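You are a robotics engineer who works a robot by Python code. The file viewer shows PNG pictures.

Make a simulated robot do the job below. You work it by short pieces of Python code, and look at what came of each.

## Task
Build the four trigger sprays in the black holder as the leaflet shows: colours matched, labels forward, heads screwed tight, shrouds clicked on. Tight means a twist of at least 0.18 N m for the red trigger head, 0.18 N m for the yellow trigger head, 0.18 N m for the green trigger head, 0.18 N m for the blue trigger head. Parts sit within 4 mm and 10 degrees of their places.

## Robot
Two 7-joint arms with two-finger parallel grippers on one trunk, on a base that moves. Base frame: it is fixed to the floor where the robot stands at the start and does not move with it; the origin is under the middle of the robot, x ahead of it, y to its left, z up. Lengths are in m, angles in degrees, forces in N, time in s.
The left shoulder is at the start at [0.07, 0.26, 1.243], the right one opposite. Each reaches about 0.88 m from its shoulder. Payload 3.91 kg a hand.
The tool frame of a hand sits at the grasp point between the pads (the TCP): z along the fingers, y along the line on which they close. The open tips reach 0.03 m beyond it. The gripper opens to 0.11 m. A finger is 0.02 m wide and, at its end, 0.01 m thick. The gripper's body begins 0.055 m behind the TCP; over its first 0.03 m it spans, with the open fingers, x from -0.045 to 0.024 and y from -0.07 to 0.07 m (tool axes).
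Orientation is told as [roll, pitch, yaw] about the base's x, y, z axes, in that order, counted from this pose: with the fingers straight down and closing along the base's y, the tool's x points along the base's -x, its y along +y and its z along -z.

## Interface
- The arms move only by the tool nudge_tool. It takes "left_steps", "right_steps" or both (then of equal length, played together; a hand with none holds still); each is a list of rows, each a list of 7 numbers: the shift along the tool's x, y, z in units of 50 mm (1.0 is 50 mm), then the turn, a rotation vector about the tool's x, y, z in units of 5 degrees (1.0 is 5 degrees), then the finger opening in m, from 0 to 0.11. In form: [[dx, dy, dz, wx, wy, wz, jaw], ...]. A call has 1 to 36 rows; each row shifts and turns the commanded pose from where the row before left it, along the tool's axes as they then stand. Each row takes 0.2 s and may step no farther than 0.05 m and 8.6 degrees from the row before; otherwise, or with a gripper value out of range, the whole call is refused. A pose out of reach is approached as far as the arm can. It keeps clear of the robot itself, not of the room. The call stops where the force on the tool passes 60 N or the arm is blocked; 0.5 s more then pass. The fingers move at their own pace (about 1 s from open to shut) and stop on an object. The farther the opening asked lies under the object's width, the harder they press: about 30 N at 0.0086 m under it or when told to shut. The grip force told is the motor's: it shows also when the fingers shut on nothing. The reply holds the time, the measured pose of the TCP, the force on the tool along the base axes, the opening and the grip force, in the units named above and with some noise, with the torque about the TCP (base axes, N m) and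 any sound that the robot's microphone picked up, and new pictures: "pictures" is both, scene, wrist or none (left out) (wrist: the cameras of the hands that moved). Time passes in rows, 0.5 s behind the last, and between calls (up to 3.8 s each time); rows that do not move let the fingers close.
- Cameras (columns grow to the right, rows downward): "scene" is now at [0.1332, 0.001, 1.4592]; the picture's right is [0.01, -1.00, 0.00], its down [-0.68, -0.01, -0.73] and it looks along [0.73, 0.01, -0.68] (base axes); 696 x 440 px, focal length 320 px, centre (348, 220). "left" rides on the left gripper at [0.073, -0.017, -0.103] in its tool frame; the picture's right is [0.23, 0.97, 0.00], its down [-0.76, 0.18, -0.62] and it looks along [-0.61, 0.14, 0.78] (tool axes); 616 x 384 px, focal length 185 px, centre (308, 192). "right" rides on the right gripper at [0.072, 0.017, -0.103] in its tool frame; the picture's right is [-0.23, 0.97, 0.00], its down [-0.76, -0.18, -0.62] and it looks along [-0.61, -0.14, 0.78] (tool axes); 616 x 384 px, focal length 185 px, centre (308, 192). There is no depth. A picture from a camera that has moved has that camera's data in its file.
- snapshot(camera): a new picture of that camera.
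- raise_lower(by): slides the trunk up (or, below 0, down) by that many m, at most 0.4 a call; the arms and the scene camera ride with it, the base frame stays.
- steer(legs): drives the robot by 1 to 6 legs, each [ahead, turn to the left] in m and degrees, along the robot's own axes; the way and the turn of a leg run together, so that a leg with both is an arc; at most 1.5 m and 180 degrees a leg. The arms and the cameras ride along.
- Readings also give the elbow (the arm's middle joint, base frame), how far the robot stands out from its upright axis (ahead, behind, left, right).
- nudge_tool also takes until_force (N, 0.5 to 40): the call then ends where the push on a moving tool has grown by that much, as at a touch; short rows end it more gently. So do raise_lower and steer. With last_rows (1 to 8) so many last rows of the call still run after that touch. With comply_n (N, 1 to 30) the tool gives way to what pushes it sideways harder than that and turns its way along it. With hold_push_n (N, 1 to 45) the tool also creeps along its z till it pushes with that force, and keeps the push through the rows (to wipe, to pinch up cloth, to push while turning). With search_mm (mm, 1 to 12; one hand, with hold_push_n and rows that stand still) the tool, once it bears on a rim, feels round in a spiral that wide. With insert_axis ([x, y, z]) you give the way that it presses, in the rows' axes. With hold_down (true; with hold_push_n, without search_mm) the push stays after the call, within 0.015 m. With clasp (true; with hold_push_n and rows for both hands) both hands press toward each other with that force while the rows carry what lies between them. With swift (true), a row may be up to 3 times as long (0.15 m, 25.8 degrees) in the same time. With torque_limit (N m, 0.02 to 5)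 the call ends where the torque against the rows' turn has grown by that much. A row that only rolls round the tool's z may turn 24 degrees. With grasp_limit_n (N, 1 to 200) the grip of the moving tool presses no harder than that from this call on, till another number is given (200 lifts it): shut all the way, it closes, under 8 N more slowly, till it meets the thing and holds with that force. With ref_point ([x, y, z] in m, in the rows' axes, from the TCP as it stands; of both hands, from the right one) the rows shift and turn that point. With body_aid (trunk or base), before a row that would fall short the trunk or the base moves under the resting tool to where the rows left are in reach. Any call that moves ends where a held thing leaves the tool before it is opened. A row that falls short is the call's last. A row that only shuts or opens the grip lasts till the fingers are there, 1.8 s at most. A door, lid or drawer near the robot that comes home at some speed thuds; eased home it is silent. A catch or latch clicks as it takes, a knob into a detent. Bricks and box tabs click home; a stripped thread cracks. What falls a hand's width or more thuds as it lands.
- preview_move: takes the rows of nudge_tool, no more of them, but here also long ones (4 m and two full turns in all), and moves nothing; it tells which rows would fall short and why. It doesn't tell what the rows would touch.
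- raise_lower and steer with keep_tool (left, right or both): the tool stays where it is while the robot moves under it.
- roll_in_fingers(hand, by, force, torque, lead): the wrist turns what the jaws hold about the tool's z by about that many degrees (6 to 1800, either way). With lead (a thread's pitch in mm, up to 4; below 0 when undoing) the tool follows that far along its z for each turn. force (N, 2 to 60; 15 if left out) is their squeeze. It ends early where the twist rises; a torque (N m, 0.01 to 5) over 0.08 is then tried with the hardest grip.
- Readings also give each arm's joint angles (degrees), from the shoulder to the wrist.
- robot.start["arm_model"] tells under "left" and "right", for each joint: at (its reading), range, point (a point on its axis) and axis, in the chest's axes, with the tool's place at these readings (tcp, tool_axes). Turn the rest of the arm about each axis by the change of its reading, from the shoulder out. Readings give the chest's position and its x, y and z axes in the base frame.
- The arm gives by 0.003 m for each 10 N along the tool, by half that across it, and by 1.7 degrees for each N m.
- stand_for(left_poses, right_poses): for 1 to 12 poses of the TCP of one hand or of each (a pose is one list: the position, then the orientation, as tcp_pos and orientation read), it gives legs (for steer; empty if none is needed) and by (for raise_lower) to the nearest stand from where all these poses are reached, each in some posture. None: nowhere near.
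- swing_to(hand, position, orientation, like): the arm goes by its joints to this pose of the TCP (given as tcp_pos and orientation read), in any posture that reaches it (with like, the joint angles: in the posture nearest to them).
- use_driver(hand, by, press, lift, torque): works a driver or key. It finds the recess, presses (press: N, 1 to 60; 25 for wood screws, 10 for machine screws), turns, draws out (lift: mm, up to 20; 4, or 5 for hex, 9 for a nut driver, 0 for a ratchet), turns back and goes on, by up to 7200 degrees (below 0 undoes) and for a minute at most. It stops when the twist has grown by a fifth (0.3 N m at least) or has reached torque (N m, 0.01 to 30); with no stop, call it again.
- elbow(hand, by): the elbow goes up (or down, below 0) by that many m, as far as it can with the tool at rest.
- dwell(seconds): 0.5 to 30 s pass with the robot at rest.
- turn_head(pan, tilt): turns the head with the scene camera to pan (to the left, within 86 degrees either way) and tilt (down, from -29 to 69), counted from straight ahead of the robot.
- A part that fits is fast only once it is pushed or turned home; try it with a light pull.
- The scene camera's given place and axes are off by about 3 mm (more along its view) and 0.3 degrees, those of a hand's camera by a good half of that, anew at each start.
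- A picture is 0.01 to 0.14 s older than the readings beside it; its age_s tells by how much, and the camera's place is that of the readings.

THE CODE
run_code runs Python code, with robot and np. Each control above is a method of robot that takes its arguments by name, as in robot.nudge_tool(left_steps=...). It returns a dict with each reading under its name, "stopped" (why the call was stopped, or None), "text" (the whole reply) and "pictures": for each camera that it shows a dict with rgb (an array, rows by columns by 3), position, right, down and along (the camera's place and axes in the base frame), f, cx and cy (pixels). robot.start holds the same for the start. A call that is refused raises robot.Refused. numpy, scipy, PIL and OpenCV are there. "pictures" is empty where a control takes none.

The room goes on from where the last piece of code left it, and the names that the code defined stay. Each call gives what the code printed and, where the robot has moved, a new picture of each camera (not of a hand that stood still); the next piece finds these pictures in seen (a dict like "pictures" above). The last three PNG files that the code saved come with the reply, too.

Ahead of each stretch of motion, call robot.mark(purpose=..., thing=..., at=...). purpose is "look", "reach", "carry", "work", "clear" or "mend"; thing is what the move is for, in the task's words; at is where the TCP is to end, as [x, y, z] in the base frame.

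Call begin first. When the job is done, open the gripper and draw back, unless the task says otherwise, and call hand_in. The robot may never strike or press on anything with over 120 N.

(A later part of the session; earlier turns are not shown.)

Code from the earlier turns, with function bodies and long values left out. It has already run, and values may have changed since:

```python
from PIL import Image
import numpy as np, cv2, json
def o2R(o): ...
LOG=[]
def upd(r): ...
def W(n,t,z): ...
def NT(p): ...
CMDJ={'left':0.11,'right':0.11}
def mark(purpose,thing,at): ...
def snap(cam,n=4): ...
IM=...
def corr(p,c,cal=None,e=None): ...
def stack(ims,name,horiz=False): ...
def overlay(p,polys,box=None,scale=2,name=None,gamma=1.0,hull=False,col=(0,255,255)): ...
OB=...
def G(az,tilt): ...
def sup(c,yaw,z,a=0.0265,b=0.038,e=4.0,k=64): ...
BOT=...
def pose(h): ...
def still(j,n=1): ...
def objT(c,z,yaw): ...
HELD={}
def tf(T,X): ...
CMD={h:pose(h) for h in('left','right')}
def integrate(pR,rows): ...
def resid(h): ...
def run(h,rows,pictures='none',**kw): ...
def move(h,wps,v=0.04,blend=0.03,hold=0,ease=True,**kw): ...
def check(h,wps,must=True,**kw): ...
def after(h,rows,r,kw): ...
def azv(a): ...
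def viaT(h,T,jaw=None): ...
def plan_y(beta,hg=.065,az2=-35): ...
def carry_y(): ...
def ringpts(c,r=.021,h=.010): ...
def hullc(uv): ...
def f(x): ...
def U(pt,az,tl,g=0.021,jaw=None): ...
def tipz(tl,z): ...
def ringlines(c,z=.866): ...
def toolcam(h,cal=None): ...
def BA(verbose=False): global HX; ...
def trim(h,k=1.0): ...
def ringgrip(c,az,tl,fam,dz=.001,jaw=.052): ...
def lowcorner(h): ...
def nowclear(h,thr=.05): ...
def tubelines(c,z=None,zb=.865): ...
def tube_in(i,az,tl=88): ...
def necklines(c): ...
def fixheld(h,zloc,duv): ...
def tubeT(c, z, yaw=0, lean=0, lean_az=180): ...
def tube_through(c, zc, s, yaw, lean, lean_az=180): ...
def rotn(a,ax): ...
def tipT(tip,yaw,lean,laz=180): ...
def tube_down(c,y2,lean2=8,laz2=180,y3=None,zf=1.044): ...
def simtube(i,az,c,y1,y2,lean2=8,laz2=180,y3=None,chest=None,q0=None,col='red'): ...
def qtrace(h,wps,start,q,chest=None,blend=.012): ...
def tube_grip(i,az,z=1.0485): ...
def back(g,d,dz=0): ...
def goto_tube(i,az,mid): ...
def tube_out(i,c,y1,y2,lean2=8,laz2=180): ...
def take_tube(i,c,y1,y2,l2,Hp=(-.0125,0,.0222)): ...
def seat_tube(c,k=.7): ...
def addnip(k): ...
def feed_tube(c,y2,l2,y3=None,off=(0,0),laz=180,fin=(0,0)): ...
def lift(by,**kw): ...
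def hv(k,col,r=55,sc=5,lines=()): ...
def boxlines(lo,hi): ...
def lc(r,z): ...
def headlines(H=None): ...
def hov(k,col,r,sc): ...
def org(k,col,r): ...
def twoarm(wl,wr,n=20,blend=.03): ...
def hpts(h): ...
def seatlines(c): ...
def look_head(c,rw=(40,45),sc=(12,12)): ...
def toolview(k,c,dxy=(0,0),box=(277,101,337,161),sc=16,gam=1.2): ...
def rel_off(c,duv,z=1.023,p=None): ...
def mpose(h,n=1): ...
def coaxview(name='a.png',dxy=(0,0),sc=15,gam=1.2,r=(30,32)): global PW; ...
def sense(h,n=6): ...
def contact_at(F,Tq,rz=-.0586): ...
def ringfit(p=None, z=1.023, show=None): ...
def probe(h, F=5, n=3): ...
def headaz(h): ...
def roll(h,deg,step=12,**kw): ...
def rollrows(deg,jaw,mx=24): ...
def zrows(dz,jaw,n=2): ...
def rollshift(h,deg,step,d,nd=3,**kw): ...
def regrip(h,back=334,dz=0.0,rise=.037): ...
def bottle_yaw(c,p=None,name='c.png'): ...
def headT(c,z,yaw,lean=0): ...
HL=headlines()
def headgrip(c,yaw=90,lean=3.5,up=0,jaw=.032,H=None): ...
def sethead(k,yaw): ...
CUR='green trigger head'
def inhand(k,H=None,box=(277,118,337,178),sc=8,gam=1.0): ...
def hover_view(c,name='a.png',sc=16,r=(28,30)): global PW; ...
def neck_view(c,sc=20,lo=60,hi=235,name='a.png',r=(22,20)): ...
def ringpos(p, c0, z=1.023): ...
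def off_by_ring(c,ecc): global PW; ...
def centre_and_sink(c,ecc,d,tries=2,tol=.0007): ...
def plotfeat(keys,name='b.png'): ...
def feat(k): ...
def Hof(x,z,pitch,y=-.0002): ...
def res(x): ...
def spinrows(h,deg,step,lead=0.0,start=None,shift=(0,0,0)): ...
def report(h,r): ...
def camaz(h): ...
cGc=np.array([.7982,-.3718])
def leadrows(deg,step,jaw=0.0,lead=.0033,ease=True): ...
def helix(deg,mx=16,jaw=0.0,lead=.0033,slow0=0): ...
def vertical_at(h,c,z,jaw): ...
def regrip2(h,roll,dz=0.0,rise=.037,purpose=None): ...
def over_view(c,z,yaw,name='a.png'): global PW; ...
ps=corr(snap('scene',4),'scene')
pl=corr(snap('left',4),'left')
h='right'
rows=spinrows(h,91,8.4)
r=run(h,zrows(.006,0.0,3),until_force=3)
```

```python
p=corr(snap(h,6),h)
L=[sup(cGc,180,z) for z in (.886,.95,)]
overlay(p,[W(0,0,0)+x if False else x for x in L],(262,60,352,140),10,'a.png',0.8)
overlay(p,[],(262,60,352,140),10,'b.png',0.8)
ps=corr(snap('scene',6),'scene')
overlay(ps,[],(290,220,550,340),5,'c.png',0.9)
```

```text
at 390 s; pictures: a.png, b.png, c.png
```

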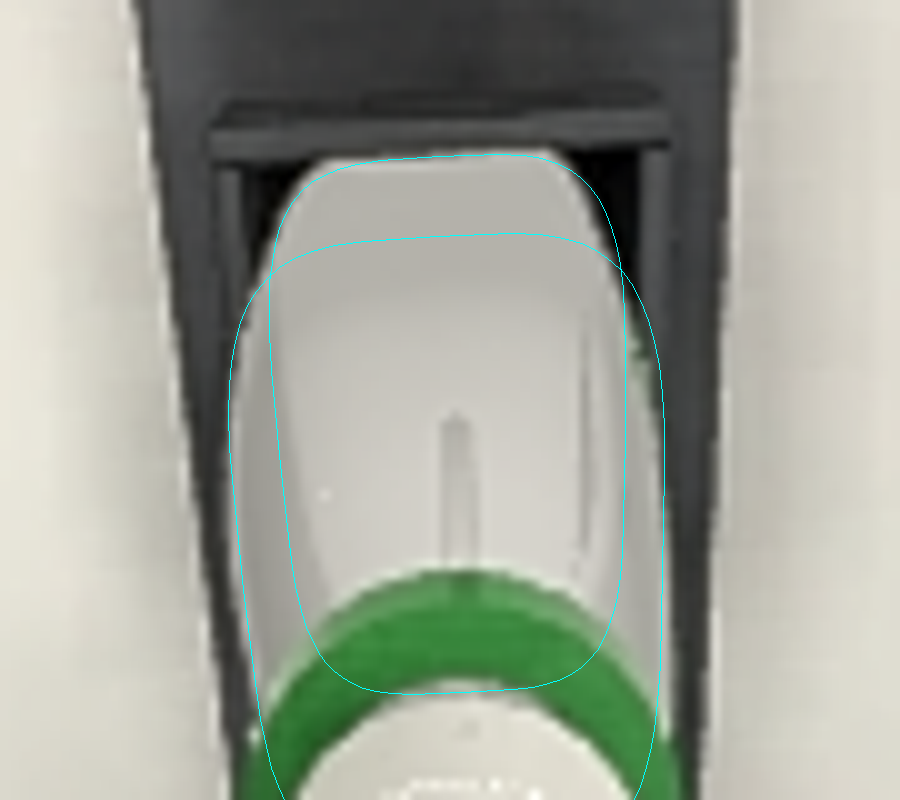

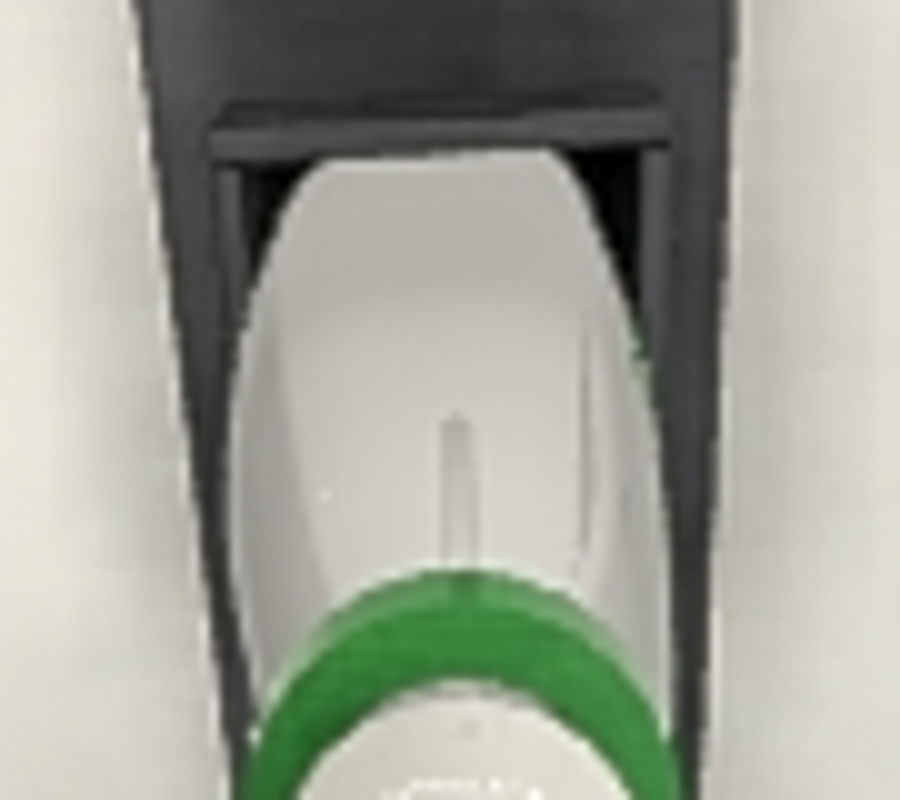

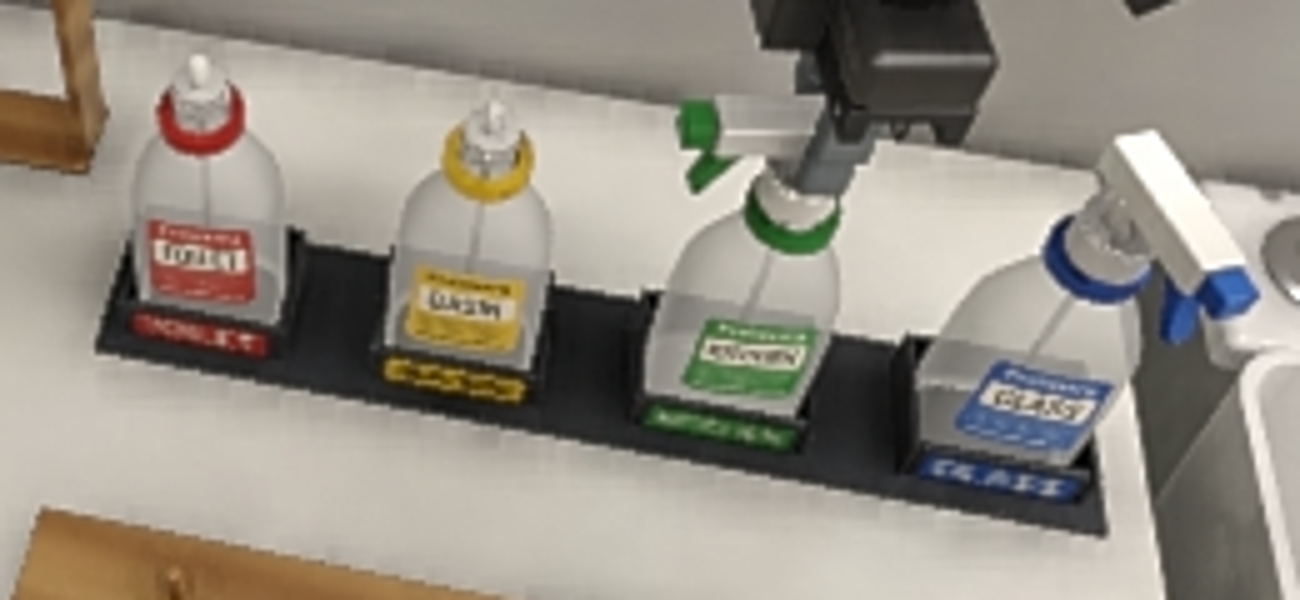

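```python
mark('work',CUR,CMD[h][0])
c_before=CMD[h]
r=run(h,still(0.0,2)+rollrows(102,0.0,14),hold_push_n=4);report(h,r)
print(camaz(h),NT(CMD[h][0]),NT(c_before[0]))
F,Tq,Pp=None,None,None
over_view(cGc,1.0305,-1,'a.png')
```

```text
t 392.2 stopped: None
  right [ 0.7979 -0.3715  1.0871] F [0.9 0.1 2.8] T [ 0.04 -0.29  0.05] gap 0.0192 gf 30.0 q [87.3, 25.7, -97.2, 90.2, -81.1, -2.3, 164.0]
   right joints allow a turn about the tool's z of : [10.0, -350.0]
  (re-based) right (array([-0.8, -0.2, -1. ]), array([ 0.52, -0.27, -0.01]))
nozzle az -1.4 head [ 0.7982 -0.3726  1.0307] tcp z 1.0871 Tz 0.05
178.59272264272204 [ 0.7973 -0.3729  1.0872] [ 0.7981 -0.3727  1.0882]
tcp [ 0.7973 -0.3729  1.0872] axis [ 0.0022 -0.0091  1.    ] cmd [ 0.7973 -0.3729  1.0872]
at 392 s; pictures: scene, right, a.png
```

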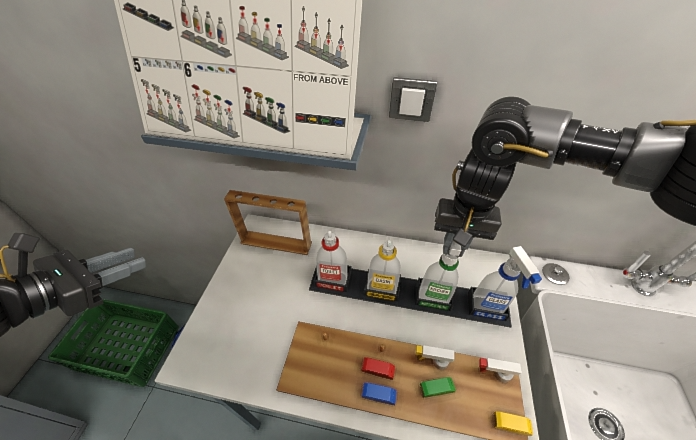

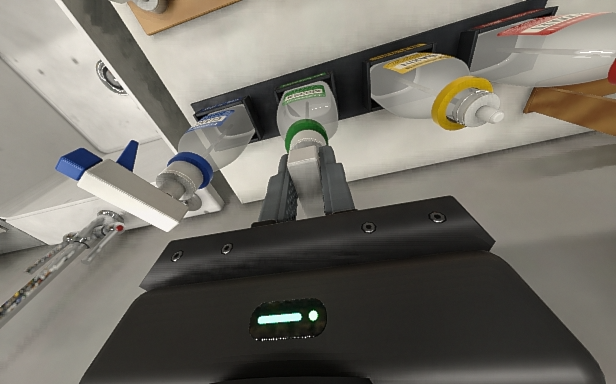

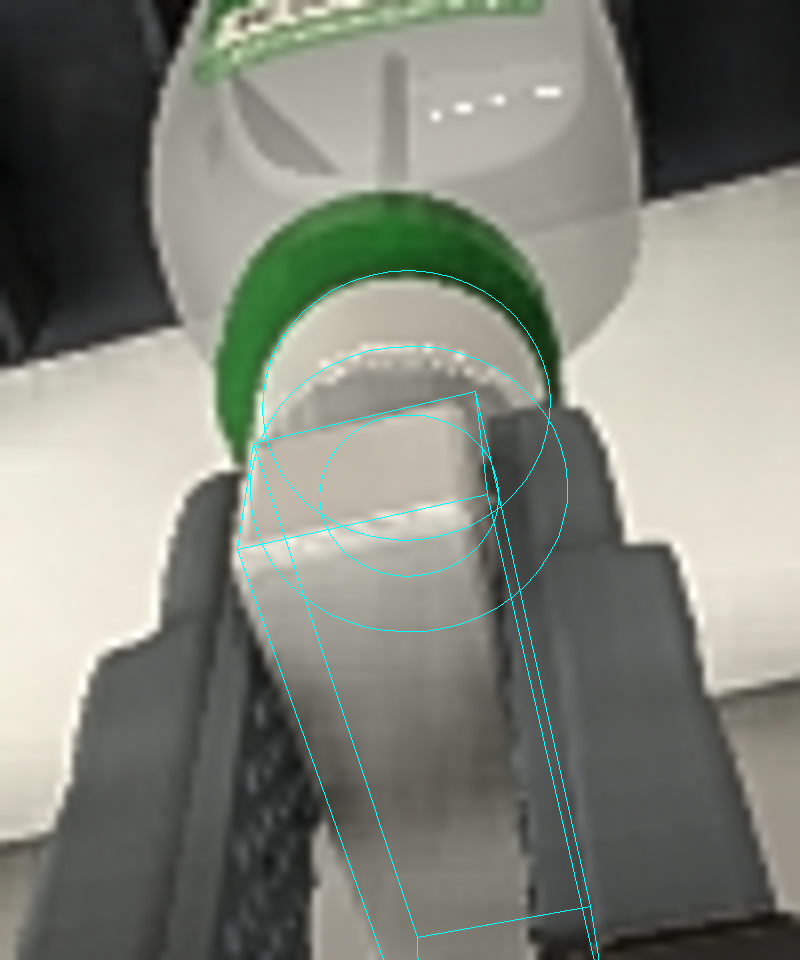

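```python
p_,R_=integrate(c_before,rollrows(102,0.0,14));CMD[h]=(np.r_[p_[:2],1.0862],R_);print(resid(h))
HELD[h]=Hof(0,.0565,0)
r=regrip2(h,-336,dz=-.001)
r=run(h,helix(336),swift=True,grasp_limit_n=200,torque_limit=.12);report(h,r);print(camaz(h))
over_view(cGc,1.0275,-1,'a.png')
```

```text
(array([-0.8, -0.2,  1. ]), array([ 0.52, -0.27, -0.01]))
t 396.9 stopped: None
  right [ 0.7971 -0.3741  1.0871] F [-0.6 -0.1  0.8] T [-0.04 -0.06  0.  ] gap 0.0402 gf 0.0 q [105.0, 18.8, -131.2, 95.0, -52.8, 11.7, -162.0]
   right joints allow a turn about the tool's z of : [340.0, -10.0]
  actual-cmd right [-1.6 -0.9 -0.1] [0.17 0.24 0.15]
t 398.7 stopped: None
  right [ 0.7972 -0.3738  1.0869] F [-0.9 -0.1  0.5] T [-0.02 -0.03  0.  ] gap 0.0195 gf 11.9 q [104.9, 18.8, -131.1, 95.0, -52.8, 11.5, -162.0]
   right_mean force : [-0.05, 0.26, 0.01]
   right joints allow a turn about the tool's z of : [340.0, -10.0]
  actual-cmd right [-0.1 -1.1 -1. ] [ 0.26 -0.    0.23]
t 403.7 stopped: None
  right [ 0.7987 -0.3732  1.083 ] F [ 1.5 -0.  -0.5] T [ 0.03 -0.27  0.01] gap 0.0192 gf 29.7 q [92.6, 24.7, -107.9, 91.7, -72.6, 1.9, 166.1]
   right joints allow a turn about the tool's z of : [10.0, -350.0]
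  actual-cmd right [ 0.3 -0.7 -0.8] [ 0.51 -0.41  0.37]
nozzle az -1.0 head [ 0.7985 -0.373   1.0269] tcp z 1.083 Tz 0.01
178.59999025236093
tcp [ 0.7985 -0.3734  1.0834] axis [-0.0002 -0.009   1.    ] cmd [ 0.7981 -0.3727  1.0841]
at 404 s; pictures: scene, a.png
```

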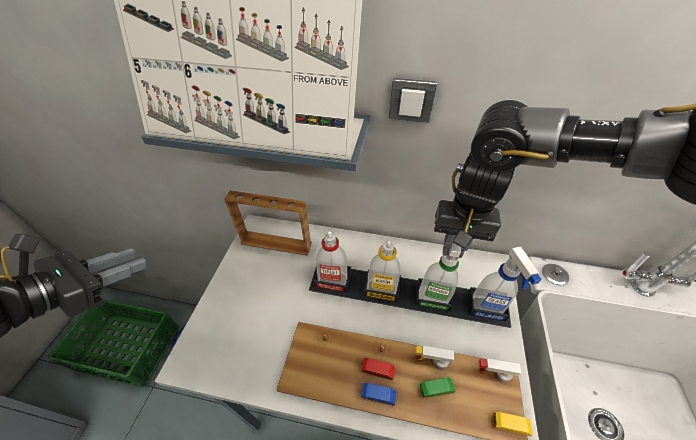

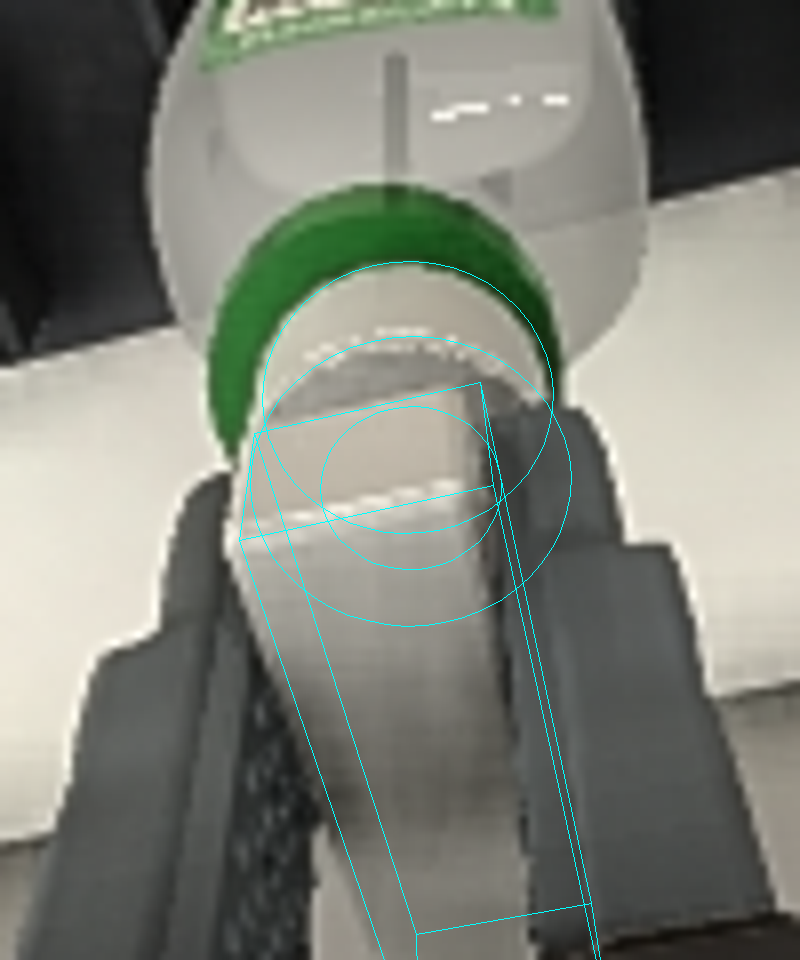

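```python
r=regrip2(h,-336,dz=0)
r=run(h,helix(212),swift=True,grasp_limit_n=200,torque_limit=.10);report(h,r);print(camaz(h))
```

```text
t 408.6 stopped: None
  right [ 0.7981 -0.3738  1.0849] F [-0.1 -0.2 -0.4] T [ 0.06 -0.02 -0.02] gap 0.0402 gf 0.0 q [104.6, 18.5, -131.5, 94.7, -52.3, 11.6, -162.1]
   right joints allow a turn about the tool's z of : [340.0, -10.0]
  actual-cmd right [-1.4 -0.5 -0.3] [0.18 0.24 0.28]
t 410.5 stopped: None
  right [ 0.7983 -0.3733  1.085 ] F [ 1.   0.5 -0.3] T [-0.01  0.   -0.01] gap 0.0194 gf 11.6 q [104.7, 18.5, -131.5, 94.7, -52.3, 11.4, -162.1]
   right_mean force : [0.18, 0.4, 0.11]
   right joints allow a turn about the tool's z of : [340.0, -10.0]
  actual-cmd right [-0.4  0.3  1.6] [0.19 0.18 0.43]
t 414.0 stopped: None
  right [ 0.7985 -0.3738  1.0829] F [0.5 0.8 0.2] T [ 0.15 -0.27  0.04] gap 0.0191 gf 30.0 q [94.7, 24.4, -111.4, 92.7, -69.7, 3.4, 43.2]
   right joints allow a turn about the tool's z of : [130.0, -220.0]
  actual-cmd right [ 0.3 -2.   0.2] [ 0.57 -0.61  0.44]
nozzle az 123.0 head [ 0.7988 -0.374   1.0259] tcp z 1.0829 Tz 0.04
-57.40064358407942
at 414 s; pictures: scene, right
```

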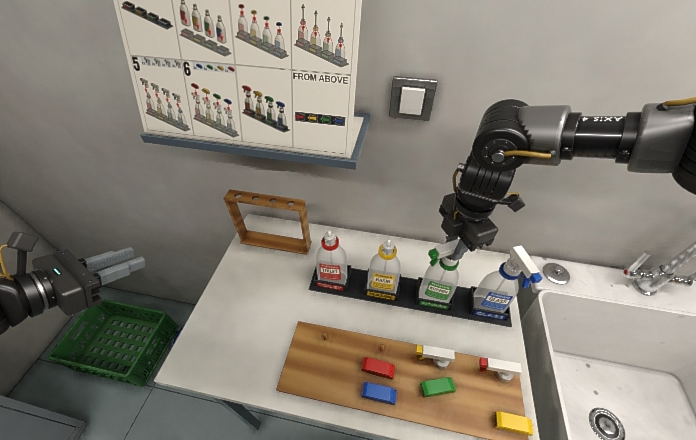

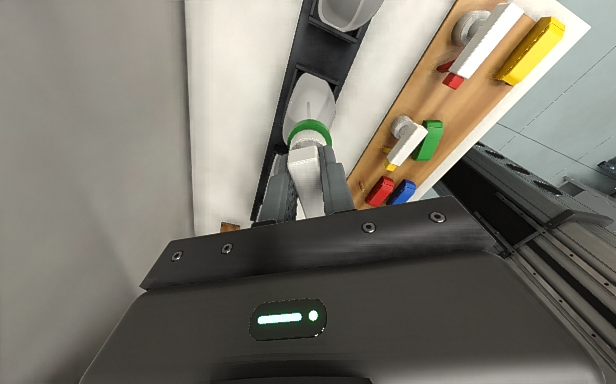

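```python
r=run(h,leadrows(37,2.5),torque_limit=.22);report(h,r);print(camaz(h),r.get('sound'))
print(r['text'][-600:])
```

```text
t 419.1 stopped: None
  right [ 0.7986 -0.3728  1.0833] F [ 1.5  0.5 -0.3] T [ 0.03 -0.39  0.12] gap 0.0191 gf 30.2 q [93.4, 24.6, -109.5, 92.4, -71.3, 2.3, 79.7]
   right joints allow a turn about the tool's z of : [90.0, -260.0]
  actual-cmd right [-0.6  0.2  1.1] [ 0.42 -0.58  0.47]
nozzle az 86.1 head [ 0.7979 -0.372   1.0264] tcp z 1.0833 Tz 0.12
-94.39991733876533 None
 [-0.1, -0.5, 103.0]
right_contact_force: [1.3, 0.9, -0.3]
right_torque: [0.14, -0.36, 0.12]
right_finger_gap: 0.0191
right_gripper_force: 30.2
right_joint angles: [93.4, 24.6, -109.5, 92.4, -71.3, 2.3, 79.7]
right_elbow: [0.8442, -0.3457, 1.422]
right joints allow a turn about the tool's z of: [90.0, -260.0]
trunk travel left (down, up): [-0.92, 0.02]
robot x, y, heading: [0.2906, -0.1711, 24.9]
stands out: [0.606, 0.284, 0.708, 0.467]
chest position: [0.2932, -0.1731, 1.411]
chest axes: [[0.9062, 0.4229, -0.0006], [-0.4229, 0.9062, -0.0001], [0.0005, 0.0003, 1.0]]
head pan, tilt: [3.1, 48.0]
at 419 s; pictures: scene, right
```

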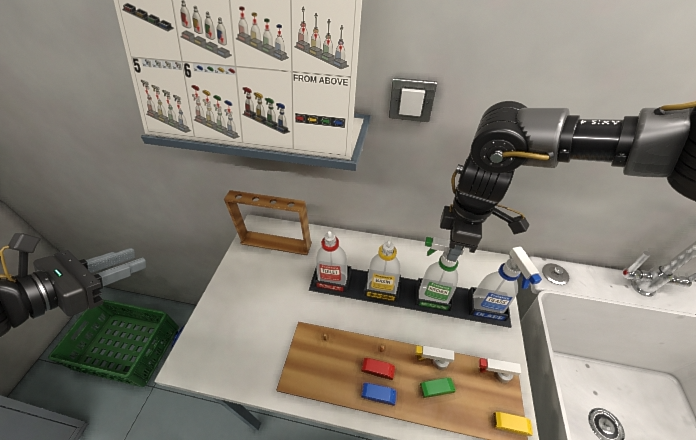

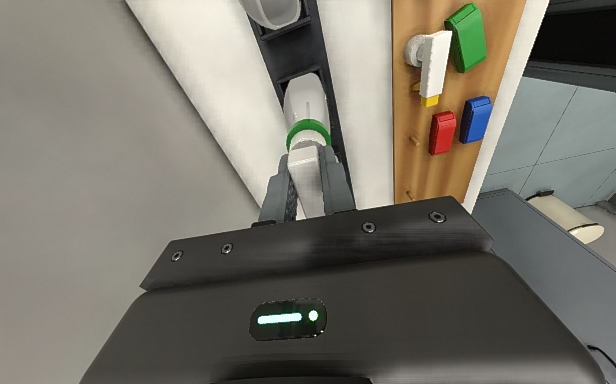

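```python
Ts=[]
for i in range(6):
    s=robot.snapshot(camera='right');Ts.append(s.get('right_torque'))
print(Ts)
p=corr(snap(h,6),h);IM['Rg2']=(p,None)
ims=[]
for yw in (180,172):
    L=[sup(cGc,yw,z) for z in (.886,.95,)]
    ims.append(overlay(p,L,(262,60,352,140),8,None,0.8))
stack(ims,'a.png',True)
overlay(p,[],(262,10,352,140),8,'b.png',0.7)
ps=corr(snap('scene',6),'scene')
overlay(ps,[],(290,220,550,340),5,'c.png',0.9)
```

```text
[None, None, None, None, None, None]
at 419 s; pictures: a.png, b.png, c.png
```

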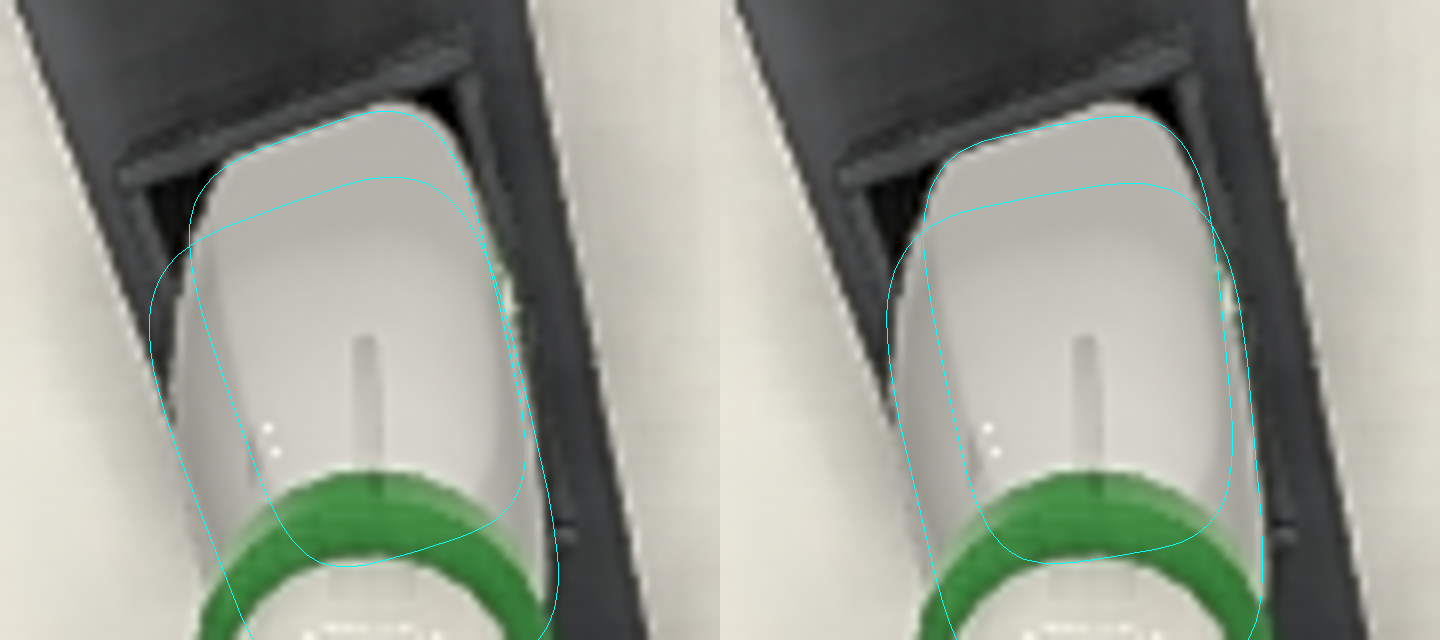

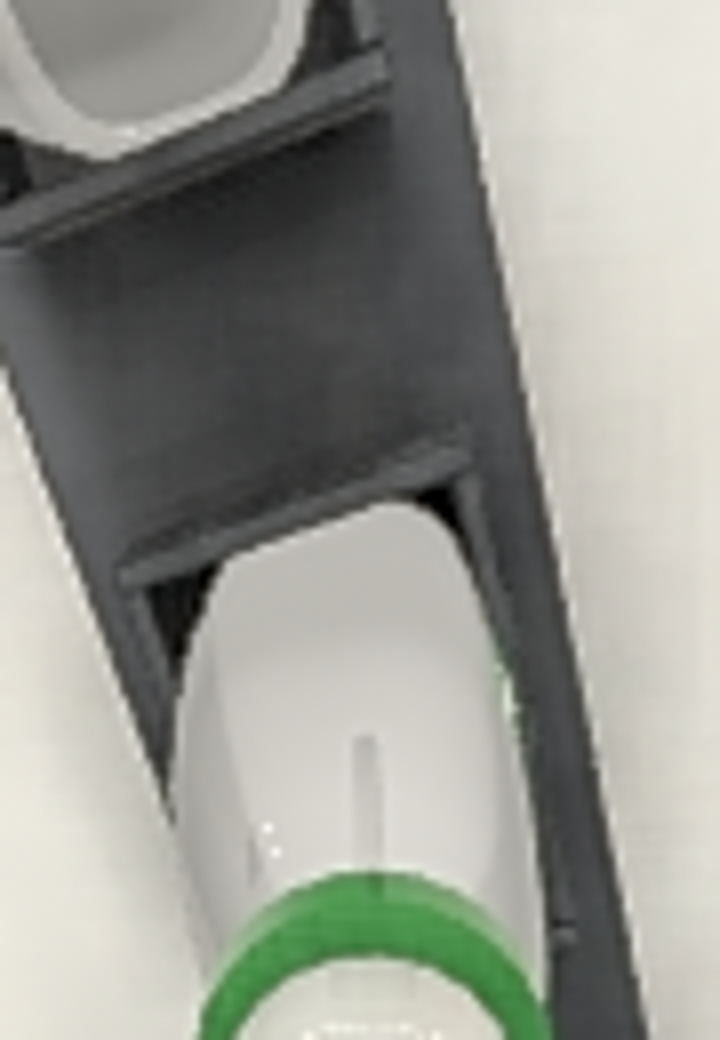

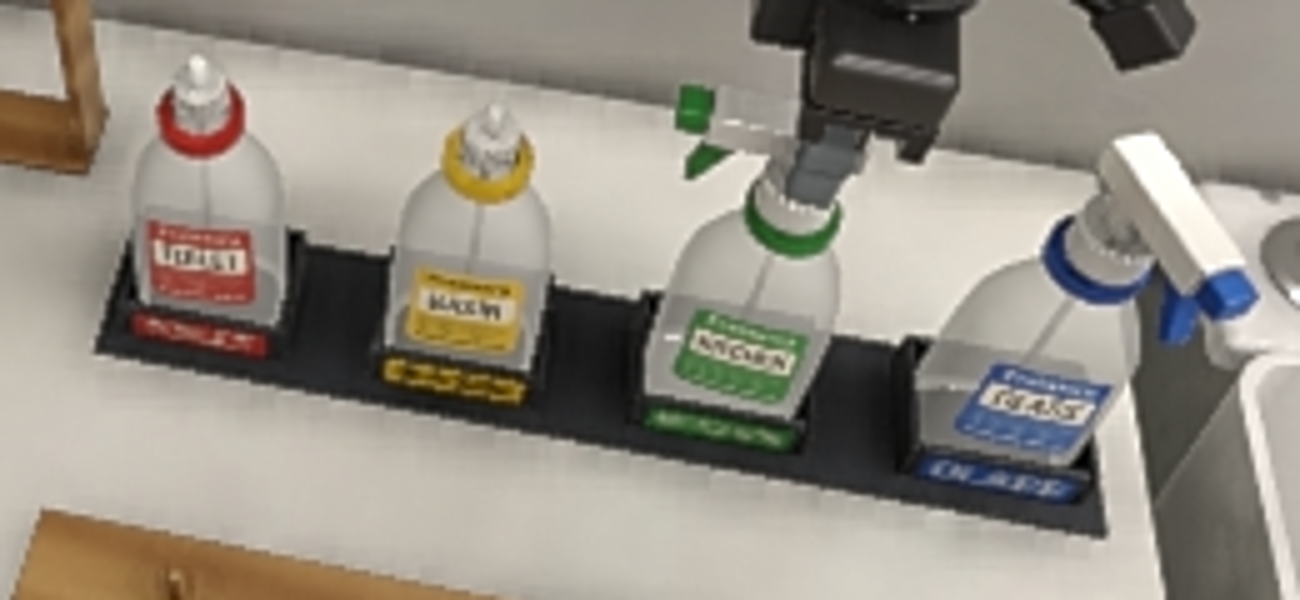

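```python
print(LOG[-1].keys())
for r_ in LOG[-75:]:
    if 'right_torque' in r_:
        R_=o2R(r_['right_orientation']);x=NT(R_[:,0])
        print(r_.get('time'),'cam',round(np.degrees(np.arctan2(x[1],x[0])),1),'z',r_['right_tcp_pos'][2],'Tz',r_['right_torque'][2],'Fz',r_['right_contact_force'][2],'gap',r_['right_finger_gap'],r_['right_gripper_force'],(r_['stopped'] or '')[:90],r_.get('sound',''))
```

```text
dict_keys(['stopped', 'text', 'time_s', 'left_tcp_pos', 'left_orientation', 'left_contact_force', 'left_torque', 'left_finger_gap', 'left_gripper_force', 'left_joint angles', 'left_elbow', 'right_tcp_pos', 'right_orientation', 'right_contact_force', 'right_torque', 'right_finger_gap', 'right_gripper_force', 'right_joint angles', 'right_elbow', "right joints allow a turn about the tool's z of", 'trunk travel left (down, up)', 'robot x, y, heading', 'stands out', 'chest position', 'chest axes', 'head pan, tilt', 'pictures'])
None cam 99.5 z 1.0897 Tz 0.04 Fz 0.2 gap 0.0191 30.1 stopped in row 5 (right hand): the force on the tool changed by as much as was asked; the  
None cam 3.8 z 1.0899 Tz 0.04 Fz 4.3 gap 0.0191 30.1  
None cam 3.6 z 1.0898 Tz -0.02 Fz 0.8 gap 0.0271 0.1  
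None cam 3.6 z 1.0898 Tz 0.03 Fz 0.1 gap 0.0271 0.1  
None cam 3.6 z 1.0898 Tz -0.01 Fz -0.3 gap 0.0271 0.1  
None cam 3.6 z 1.0857 Tz -0.02 Fz -0.5 gap 0.019 29.5  
None cam 3.6 z 1.0858 Tz 0.01 Fz 0.7 gap 0.019 29.7  
None cam -96.3 z 1.0858 Tz 0.05 Fz 4.1 gap 0.019 30.1  
None cam 171.7 z 1.0856 Tz 0.02 Fz -0.4 gap 0.019 29.8  
None cam 171.7 z 1.0856 Tz -0.03 Fz 0.9 gap 0.019 30.2  
None cam 171.7 z 1.0856 Tz -0.01 Fz 0.1 gap 0.019 29.8  
None cam 145.7 z 1.1225 Tz 0.01 Fz -0.5 gap 0.0406 0.1  
None cam 145.6 z 1.0859 Tz 0.04 Fz 0.5 gap 0.0406 0.0  
None cam 145.7 z 1.085 Tz 0.0 Fz 0.3 gap 0.0194 11.9  
None cam -49.6 z 1.0845 Tz 0.02 Fz 2.2 gap 0.0193 29.7  
None cam -109.2 z 1.0823 Tz -0.01 Fz 2.8 gap 0.0193 29.3  
None cam -109.2 z 1.0823 Tz 0.02 Fz 3.0 gap 0.0193 30.2  
None cam -109.2 z 1.0823 Tz 0.02 Fz 2.7 gap 0.0193 30.8  
None cam 172.7 z 1.0827 Tz 0.03 Fz 0.6 gap 0.0193 29.8  
None cam 172.7 z 1.0827 Tz -0.02 Fz 0.3 gap 0.0193 30.2  
None cam 145.7 z 1.0808 Tz 0.01 Fz 0.3 gap 0.0402 0.1  
None cam 145.8 z 1.0807 Tz -0.01 Fz 0.8 gap 0.0194 11.4  
None cam 33.4 z 1.0787 Tz 0.02 Fz 0.6 gap 0.0191 29.6 stopped in row 17 (right hand): the torque grew by the amount asked; the commanded pose is 
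None cam 33.4 z 1.0787 Tz -0.01 Fz 0.3 gap 0.0191 29.7  
None cam 33.4 z 1.0787 Tz 0.01 Fz 0.1 gap 0.0191 29.7  
None cam 25.7 z 1.0788 Tz 0.16 Fz 0.3 gap 0.0191 30.7  
None cam 25.4 z 1.0788 Tz 0.11 Fz 0.0 gap 0.0191 29.7  
None cam 25.4 z 1.0788 Tz 0.08 Fz 0.5 gap 0.0191 29.7  
None cam 25.4 z 1.0788 Tz 0.07 Fz 0.0 gap 0.0191 30.5  
None cam 25.4 z 1.0788 Tz 0.09 Fz 0.0 gap 0.0191 29.9  
None cam 25.4 z 1.0788 Tz 0.08 Fz 0.2 gap 0.0191 30.4  
None cam 23.0 z 1.0807 Tz -0.02 Fz 1.1 gap 0.0191 29.9 stopped in row 3 (right hand): the torque grew by the amount asked; the commanded pose is  
None cam 23.0 z 1.0807 Tz 0.0 Fz 0.2 gap 0.0191 30.4  
None cam 23.0 z 1.0807 Tz -0.01 Fz 0.4 gap 0.0191 29.8  
None cam 19.1 z 1.0806 Tz 0.01 Fz 0.9 gap 0.0191 30.6 stopped in row 4 (right hand): the torque grew by the amount asked; the commanded pose is  
None cam 23.3 z 1.0796 Tz -0.02 Fz 0.0 gap 0.0191 30.1  
None cam 23.3 z 1.0794 Tz 0.01 Fz -0.4 gap 0.0402 0.0  
None cam -90.1 z 0.9518 Tz 0.02 Fz -0.6 gap 0.0402 0.0  
None cam -90.0 z 0.9162 Tz 0.0 Fz -0.1 gap 0.0322 0.1  
None cam -90.0 z 0.9169 Tz 0.0 Fz -0.6 gap 0.0192 29.8  
None cam -28.1 z 1.125 Tz -0.02 Fz 0.5 gap 0.0192 29.8  
None cam -28.1 z 1.1044 Tz -0.02 Fz -0.8 gap 0.0192 29.9  
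None cam -28.1 z 1.104 Tz 0.0 Fz 3.1 gap 0.0192 30.7  
None cam -28.1 z 1.104 Tz 0.01 Fz 3.9 gap 0.0192 29.9  
None cam -28.1 z 1.1044 Tz -0.02 Fz -0.4 gap 0.0192 29.9 stopped in row 2 (right hand): the force on the tool changed by as much as was asked; the  
None cam -28.2 z 1.1077 Tz 0.03 Fz 0.1 gap 0.0192 30.1  
None cam -28.1 z 1.0903 Tz 0.0 Fz 0.2 gap 0.0192 30.1 stopped in row 11 (right hand): the force on the tool changed by as much as was asked; the 
None cam 179.6 z 1.0897 Tz 0.01 Fz 2.8 gap 0.0192 30.3  
None cam 158.0 z 1.1247 Tz 0.01 Fz -0.1 gap 0.0405 0.0  
None cam 157.7 z 1.0855 Tz 0.02 Fz 0.0 gap 0.0405 0.0  
None cam 157.9 z 1.0856 Tz 0.0 Fz 1.1 gap 0.0195 11.4  
None cam -176.1 z 1.0833 Tz 0.02 Fz 2.6 gap 0.0192 29.9  
None cam 158.1 z 1.0841 Tz 0.0 Fz -0.1 gap 0.0405 0.0  
None cam 158.2 z 1.085 Tz -0.03 Fz 0.3 gap 0.0197 11.7  
None cam -24.1 z 1.0846 Tz -0.06 Fz 1.1 gap 0.0193 30.5 stopped in row 25 (right hand): the torque grew by the amount asked; the commanded pose is 
None cam -34.4 z 1.0829 Tz -0.01 Fz 0.5 gap 0.0193 30.0 stopped in row 6 (right hand): the torque grew by the amount asked; the commanded pose is  
None cam 159.6 z 1.0843 Tz -0.02 Fz -0.2 gap 0.0193 29.9  
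None cam -176.4 z 1.0849 Tz -0.03 Fz -0.3 gap 0.0402 0.0  
None cam -176.4 z 1.085 Tz -0.01 Fz 1.0 gap 0.0196 11.4  
None cam 159.8 z 1.0879 Tz -0.03 Fz 0.8 gap 0.0189 29.7  
None cam -176.6 z 1.1238 Tz -0.01 Fz 0.2 gap 0.0402 0.0  
None cam -176.0 z 1.0853 Tz 0.0 Fz -0.8 gap 0.0402 0.0  
None cam -176.1 z 1.0868 Tz 0.02 Fz 1.5 gap 0.0198 12.1  
None cam 11.9 z 1.0881 Tz 0.0 Fz 1.1 gap 0.0192 30.1  
None cam 11.7 z 1.0906 Tz -0.01 Fz 0.0 gap 0.0192 29.7  
None cam -79.0 z 1.091 Tz -0.01 Fz -0.9 gap 0.0192 29.9  
None cam -79.2 z 1.0867 Tz 0.0 Fz 0.4 gap 0.0192 30.4 stopped in row 3 (right hand): the force on the tool changed by as much as was asked; the  
None cam 178.5 z 1.0871 Tz 0.05 Fz 2.8 gap 0.0192 30.0  
None cam 154.7 z 1.0871 Tz 0.0 Fz 0.8 gap 0.0402 0.0  
None cam 154.7 z 1.0869 Tz 0.0 Fz 0.5 gap 0.0195 11.9  
None cam 178.9 z 1.083 Tz 0.01 Fz -0.5 gap 0.0192 29.7  
None cam 154.9 z 1.0849 Tz -0.02 Fz -0.4 gap 0.0402 0.0  
None cam 155.0 z 1.085 Tz -0.01 Fz -0.3 gap 0.0194 11.6  
None cam -57.0 z 1.0829 Tz 0.04 Fz 0.2 gap 0.0191 30.0  
None cam -94.0 z 1.0833 Tz 0.12 Fz -0.3 gap 0.0191 30.2
at 419 s; pictures: none, as the robot has not moved
```

```python
for r_ in LOG[-75:]:
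    if r_['stopped'] and 'torque' in r_['stopped']: print(r_['stopped'])
r=upd(robot.dwell(seconds=1.0));print(r['right_torque'])
```

```text
stopped in row 17 (right hand): the torque grew by the amount asked; the commanded pose is now the measured one
stopped in row 3 (right hand): the torque grew by the amount asked; the commanded pose is now the measured one
stopped in row 4 (right hand): the torque grew by the amount asked; the commanded pose is now the measured one
stopped in row 25 (right hand): the torque grew by the amount asked; the commanded pose is now the measured one
stopped in row 6 (right hand): the torque grew by the amount asked; the commanded pose is now the measured one
[0.21, -0.36, 0.1]
at 420 s; pictures: scene
```

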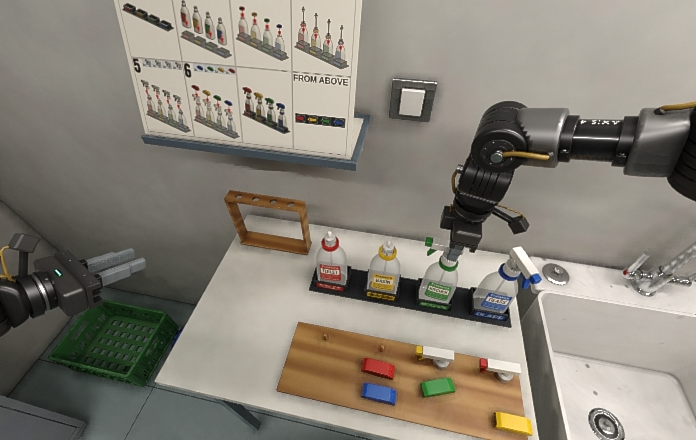

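```python
r=run(h,leadrows(10,1.0),torque_limit=.13);report(h,r);print(camaz(h))
p=corr(snap(h,6),h)
ims=[]
for yw in (175,170):
    L=[sup(cGc,yw,z) for z in (.886,.95,)]
    ims.append(overlay(p,L,(262,60,352,140),8,None,0.8))
stack(ims,'a.png',True)
```

```text
t 421.0 stopped: stopped in row 3 (right hand): the torque grew by the amount asked; the commanded pose is now the measured one
  right [ 0.7983 -0.3726  1.083 ] F [ 0.6 -0.1  0.2] T [-0.02 -0.04  0.02] gap 0.0191 gf 29.9 q [93.2, 24.4, -109.3, 92.1, -71.4, 2.2, 79.9]
   right joints allow a turn about the tool's z of : [90.0, -260.0]
   stopped in row 3 (right hand) : the torque grew by the amount asked; the commanded pose is now the measured one
  (on the line) actual-cmd right [-0.8 -1.3  2.1] [ 0.31 -0.54 -0.03]
nozzle az 85.6 head [ 0.7976 -0.3737  1.0274] tcp z 1.083 Tz 0.02
-94.39991733876533
at 421 s; pictures: scene, a.png
```

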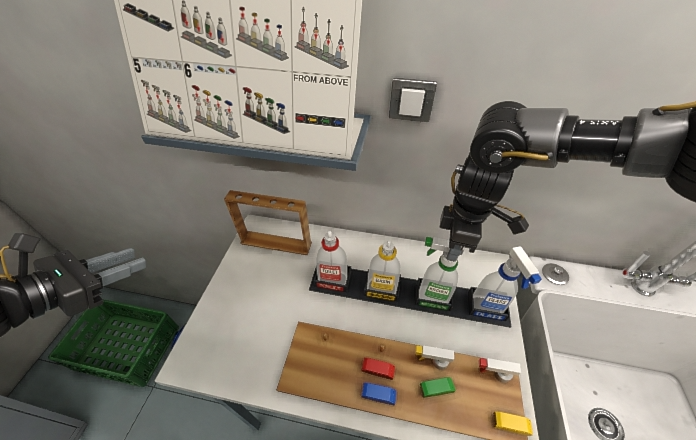

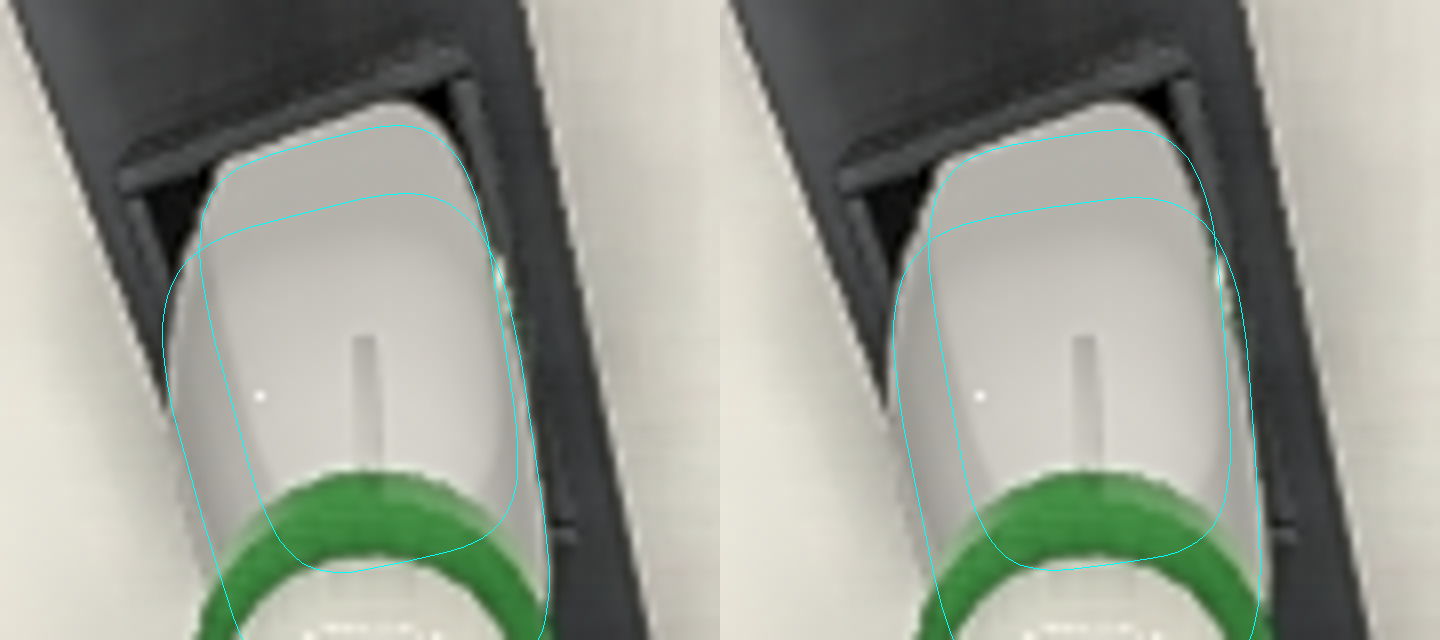

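```python
CMD[h]=(np.mean([pose(h)[0] for _ in range(3)],0),pose(h)[1])
r=run(h,leadrows(9,1.0),torque_limit=.25);report(h,r);print(camaz(h))
```

```text
t 422.2 stopped: stopped in row 4 (right hand): the torque grew by the amount asked; the commanded pose is now the measured one
  right [ 0.7976 -0.3722  1.0823] F [ 0.3  0.2 -0.5] T [-0.02  0.02  0.02] gap 0.0191 gf 30.3 q [94.7, 23.9, -112.1, 92.7, -69.2, 3.2, 82.8]
   right joints allow a turn about the tool's z of : [90.0, -260.0]
   stopped in row 4 (right hand) : the torque grew by the amount asked; the commanded pose is now the measured one
  (on the line) actual-cmd right [ 0.4  1.2 -0.7] [-0.14 -0.11 -0.01]
nozzle az 83.9 head [ 0.7982 -0.3726  1.0267] tcp z 1.0823 Tz 0.02
-96.12734412190937
at 422 s; pictures: scene
```

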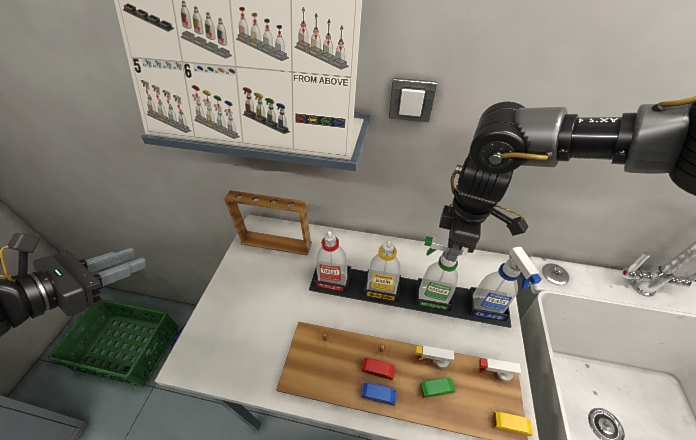

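```python
CMD[h]=(np.mean([pose(h)[0] for _ in range(3)],0),pose(h)[1])
r=run(h,[[0,0,0,0,0,-.5,0.0]]*2);report(h,r)
sethead('green',89)
cB=np.array([.7984,-.5052])
p0,R0=CMD[h]
Rb=G(-156.7,0)
wps=[(p0+[0,0,.040],R0,.04),(W(*cB,1.122),Rb,.04),(W(*cB,1.0815),Rb,.04)]
CMDJ[h]=.04
q=check(h,wps,blend=.012,skip=('top_green','top_blue'))
mark('clear','green trigger head',p0+[0,0,.04])
r=run(h,still(.04,1)+zrows(-.012,.04,1))
CUR='blue trigger head'
mark('mend',CUR,wps[-1][0])
r=move(h,wps[:2]+[(W(*cB,1.112),Rb,.04)],v=.03,blend=.012)
over_view(cB,1.025,-156.7,'a.png')
ps=corr(snap('scene',6),'scene')
overlay(ps,[tf(objT(cGc,1.025,90),x) for x in HL],(400,220,480,310),10,'c.png',0.9)
```

```text
t 422.9 stopped: None
  right [ 0.7962 -0.3713  1.0821] F [-0.2  0.2  0.1] T [-0.01  0.   -0.04] gap 0.0191 gf 30.0 q [95.0, 23.8, -112.6, 92.8, -68.8, 3.4, 78.2]
   right joints allow a turn about the tool's z of : [100.0, -260.0]
  actual-cmd right [-1.8  0.3 -0.6] [-0.01  0.14 -0.16]
nozzle az 88.7 head [ 0.7962 -0.3723  1.0261] tcp z 1.0821 Tz -0.04
 near: {'rng_green': (30, 'f1', 0.0), 'rng_blue': (28, 'f1', 1.0), 'bot_green': (13, 'f1', 0.0), 'bot_blue': (11, 'f1', 1.0)} ikerr 0.0 q [  93.   42. -109.   96.  -73.    1.  129.]
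   every row is in reach
t 425.0 stopped: None
  right [ 0.798  -0.3717  1.0941] F [-0.6  0.6 -0.3] T [-0.03  0.02  0.03] gap 0.04 gf 0.1 q [96.1, 24.0, -112.0, 93.3, -69.9, 4.4, 78.3]
   right joints allow a turn about the tool's z of : [90.0, -260.0]
  actual-cmd right [ 0.1  0.4 -0.5] [ 0.03  0.15 -0.2 ]
t 428.6 stopped: None
  right [ 0.7972 -0.5024  1.1097] F [0.2 0.6 0.3] T [ 0.02 -0.01  0.01] gap 0.04 gf 0.0 q [99.9, 41.0, -115.5, 98.3, -70.2, 4.9, 131.3]
   right joints allow a turn about the tool's z of : [40.0, -310.0]
  actual-cmd right [-0.1  1.1 -1.6] [ 0.13  0.31 -0.07]
tcp [ 0.7983 -0.5041  1.1104] axis [ 0.0054 -0.0023  1.    ] cmd [ 0.7984 -0.5052  1.112 ]
at 429 s; pictures: scene, right, a.png, c.png
```

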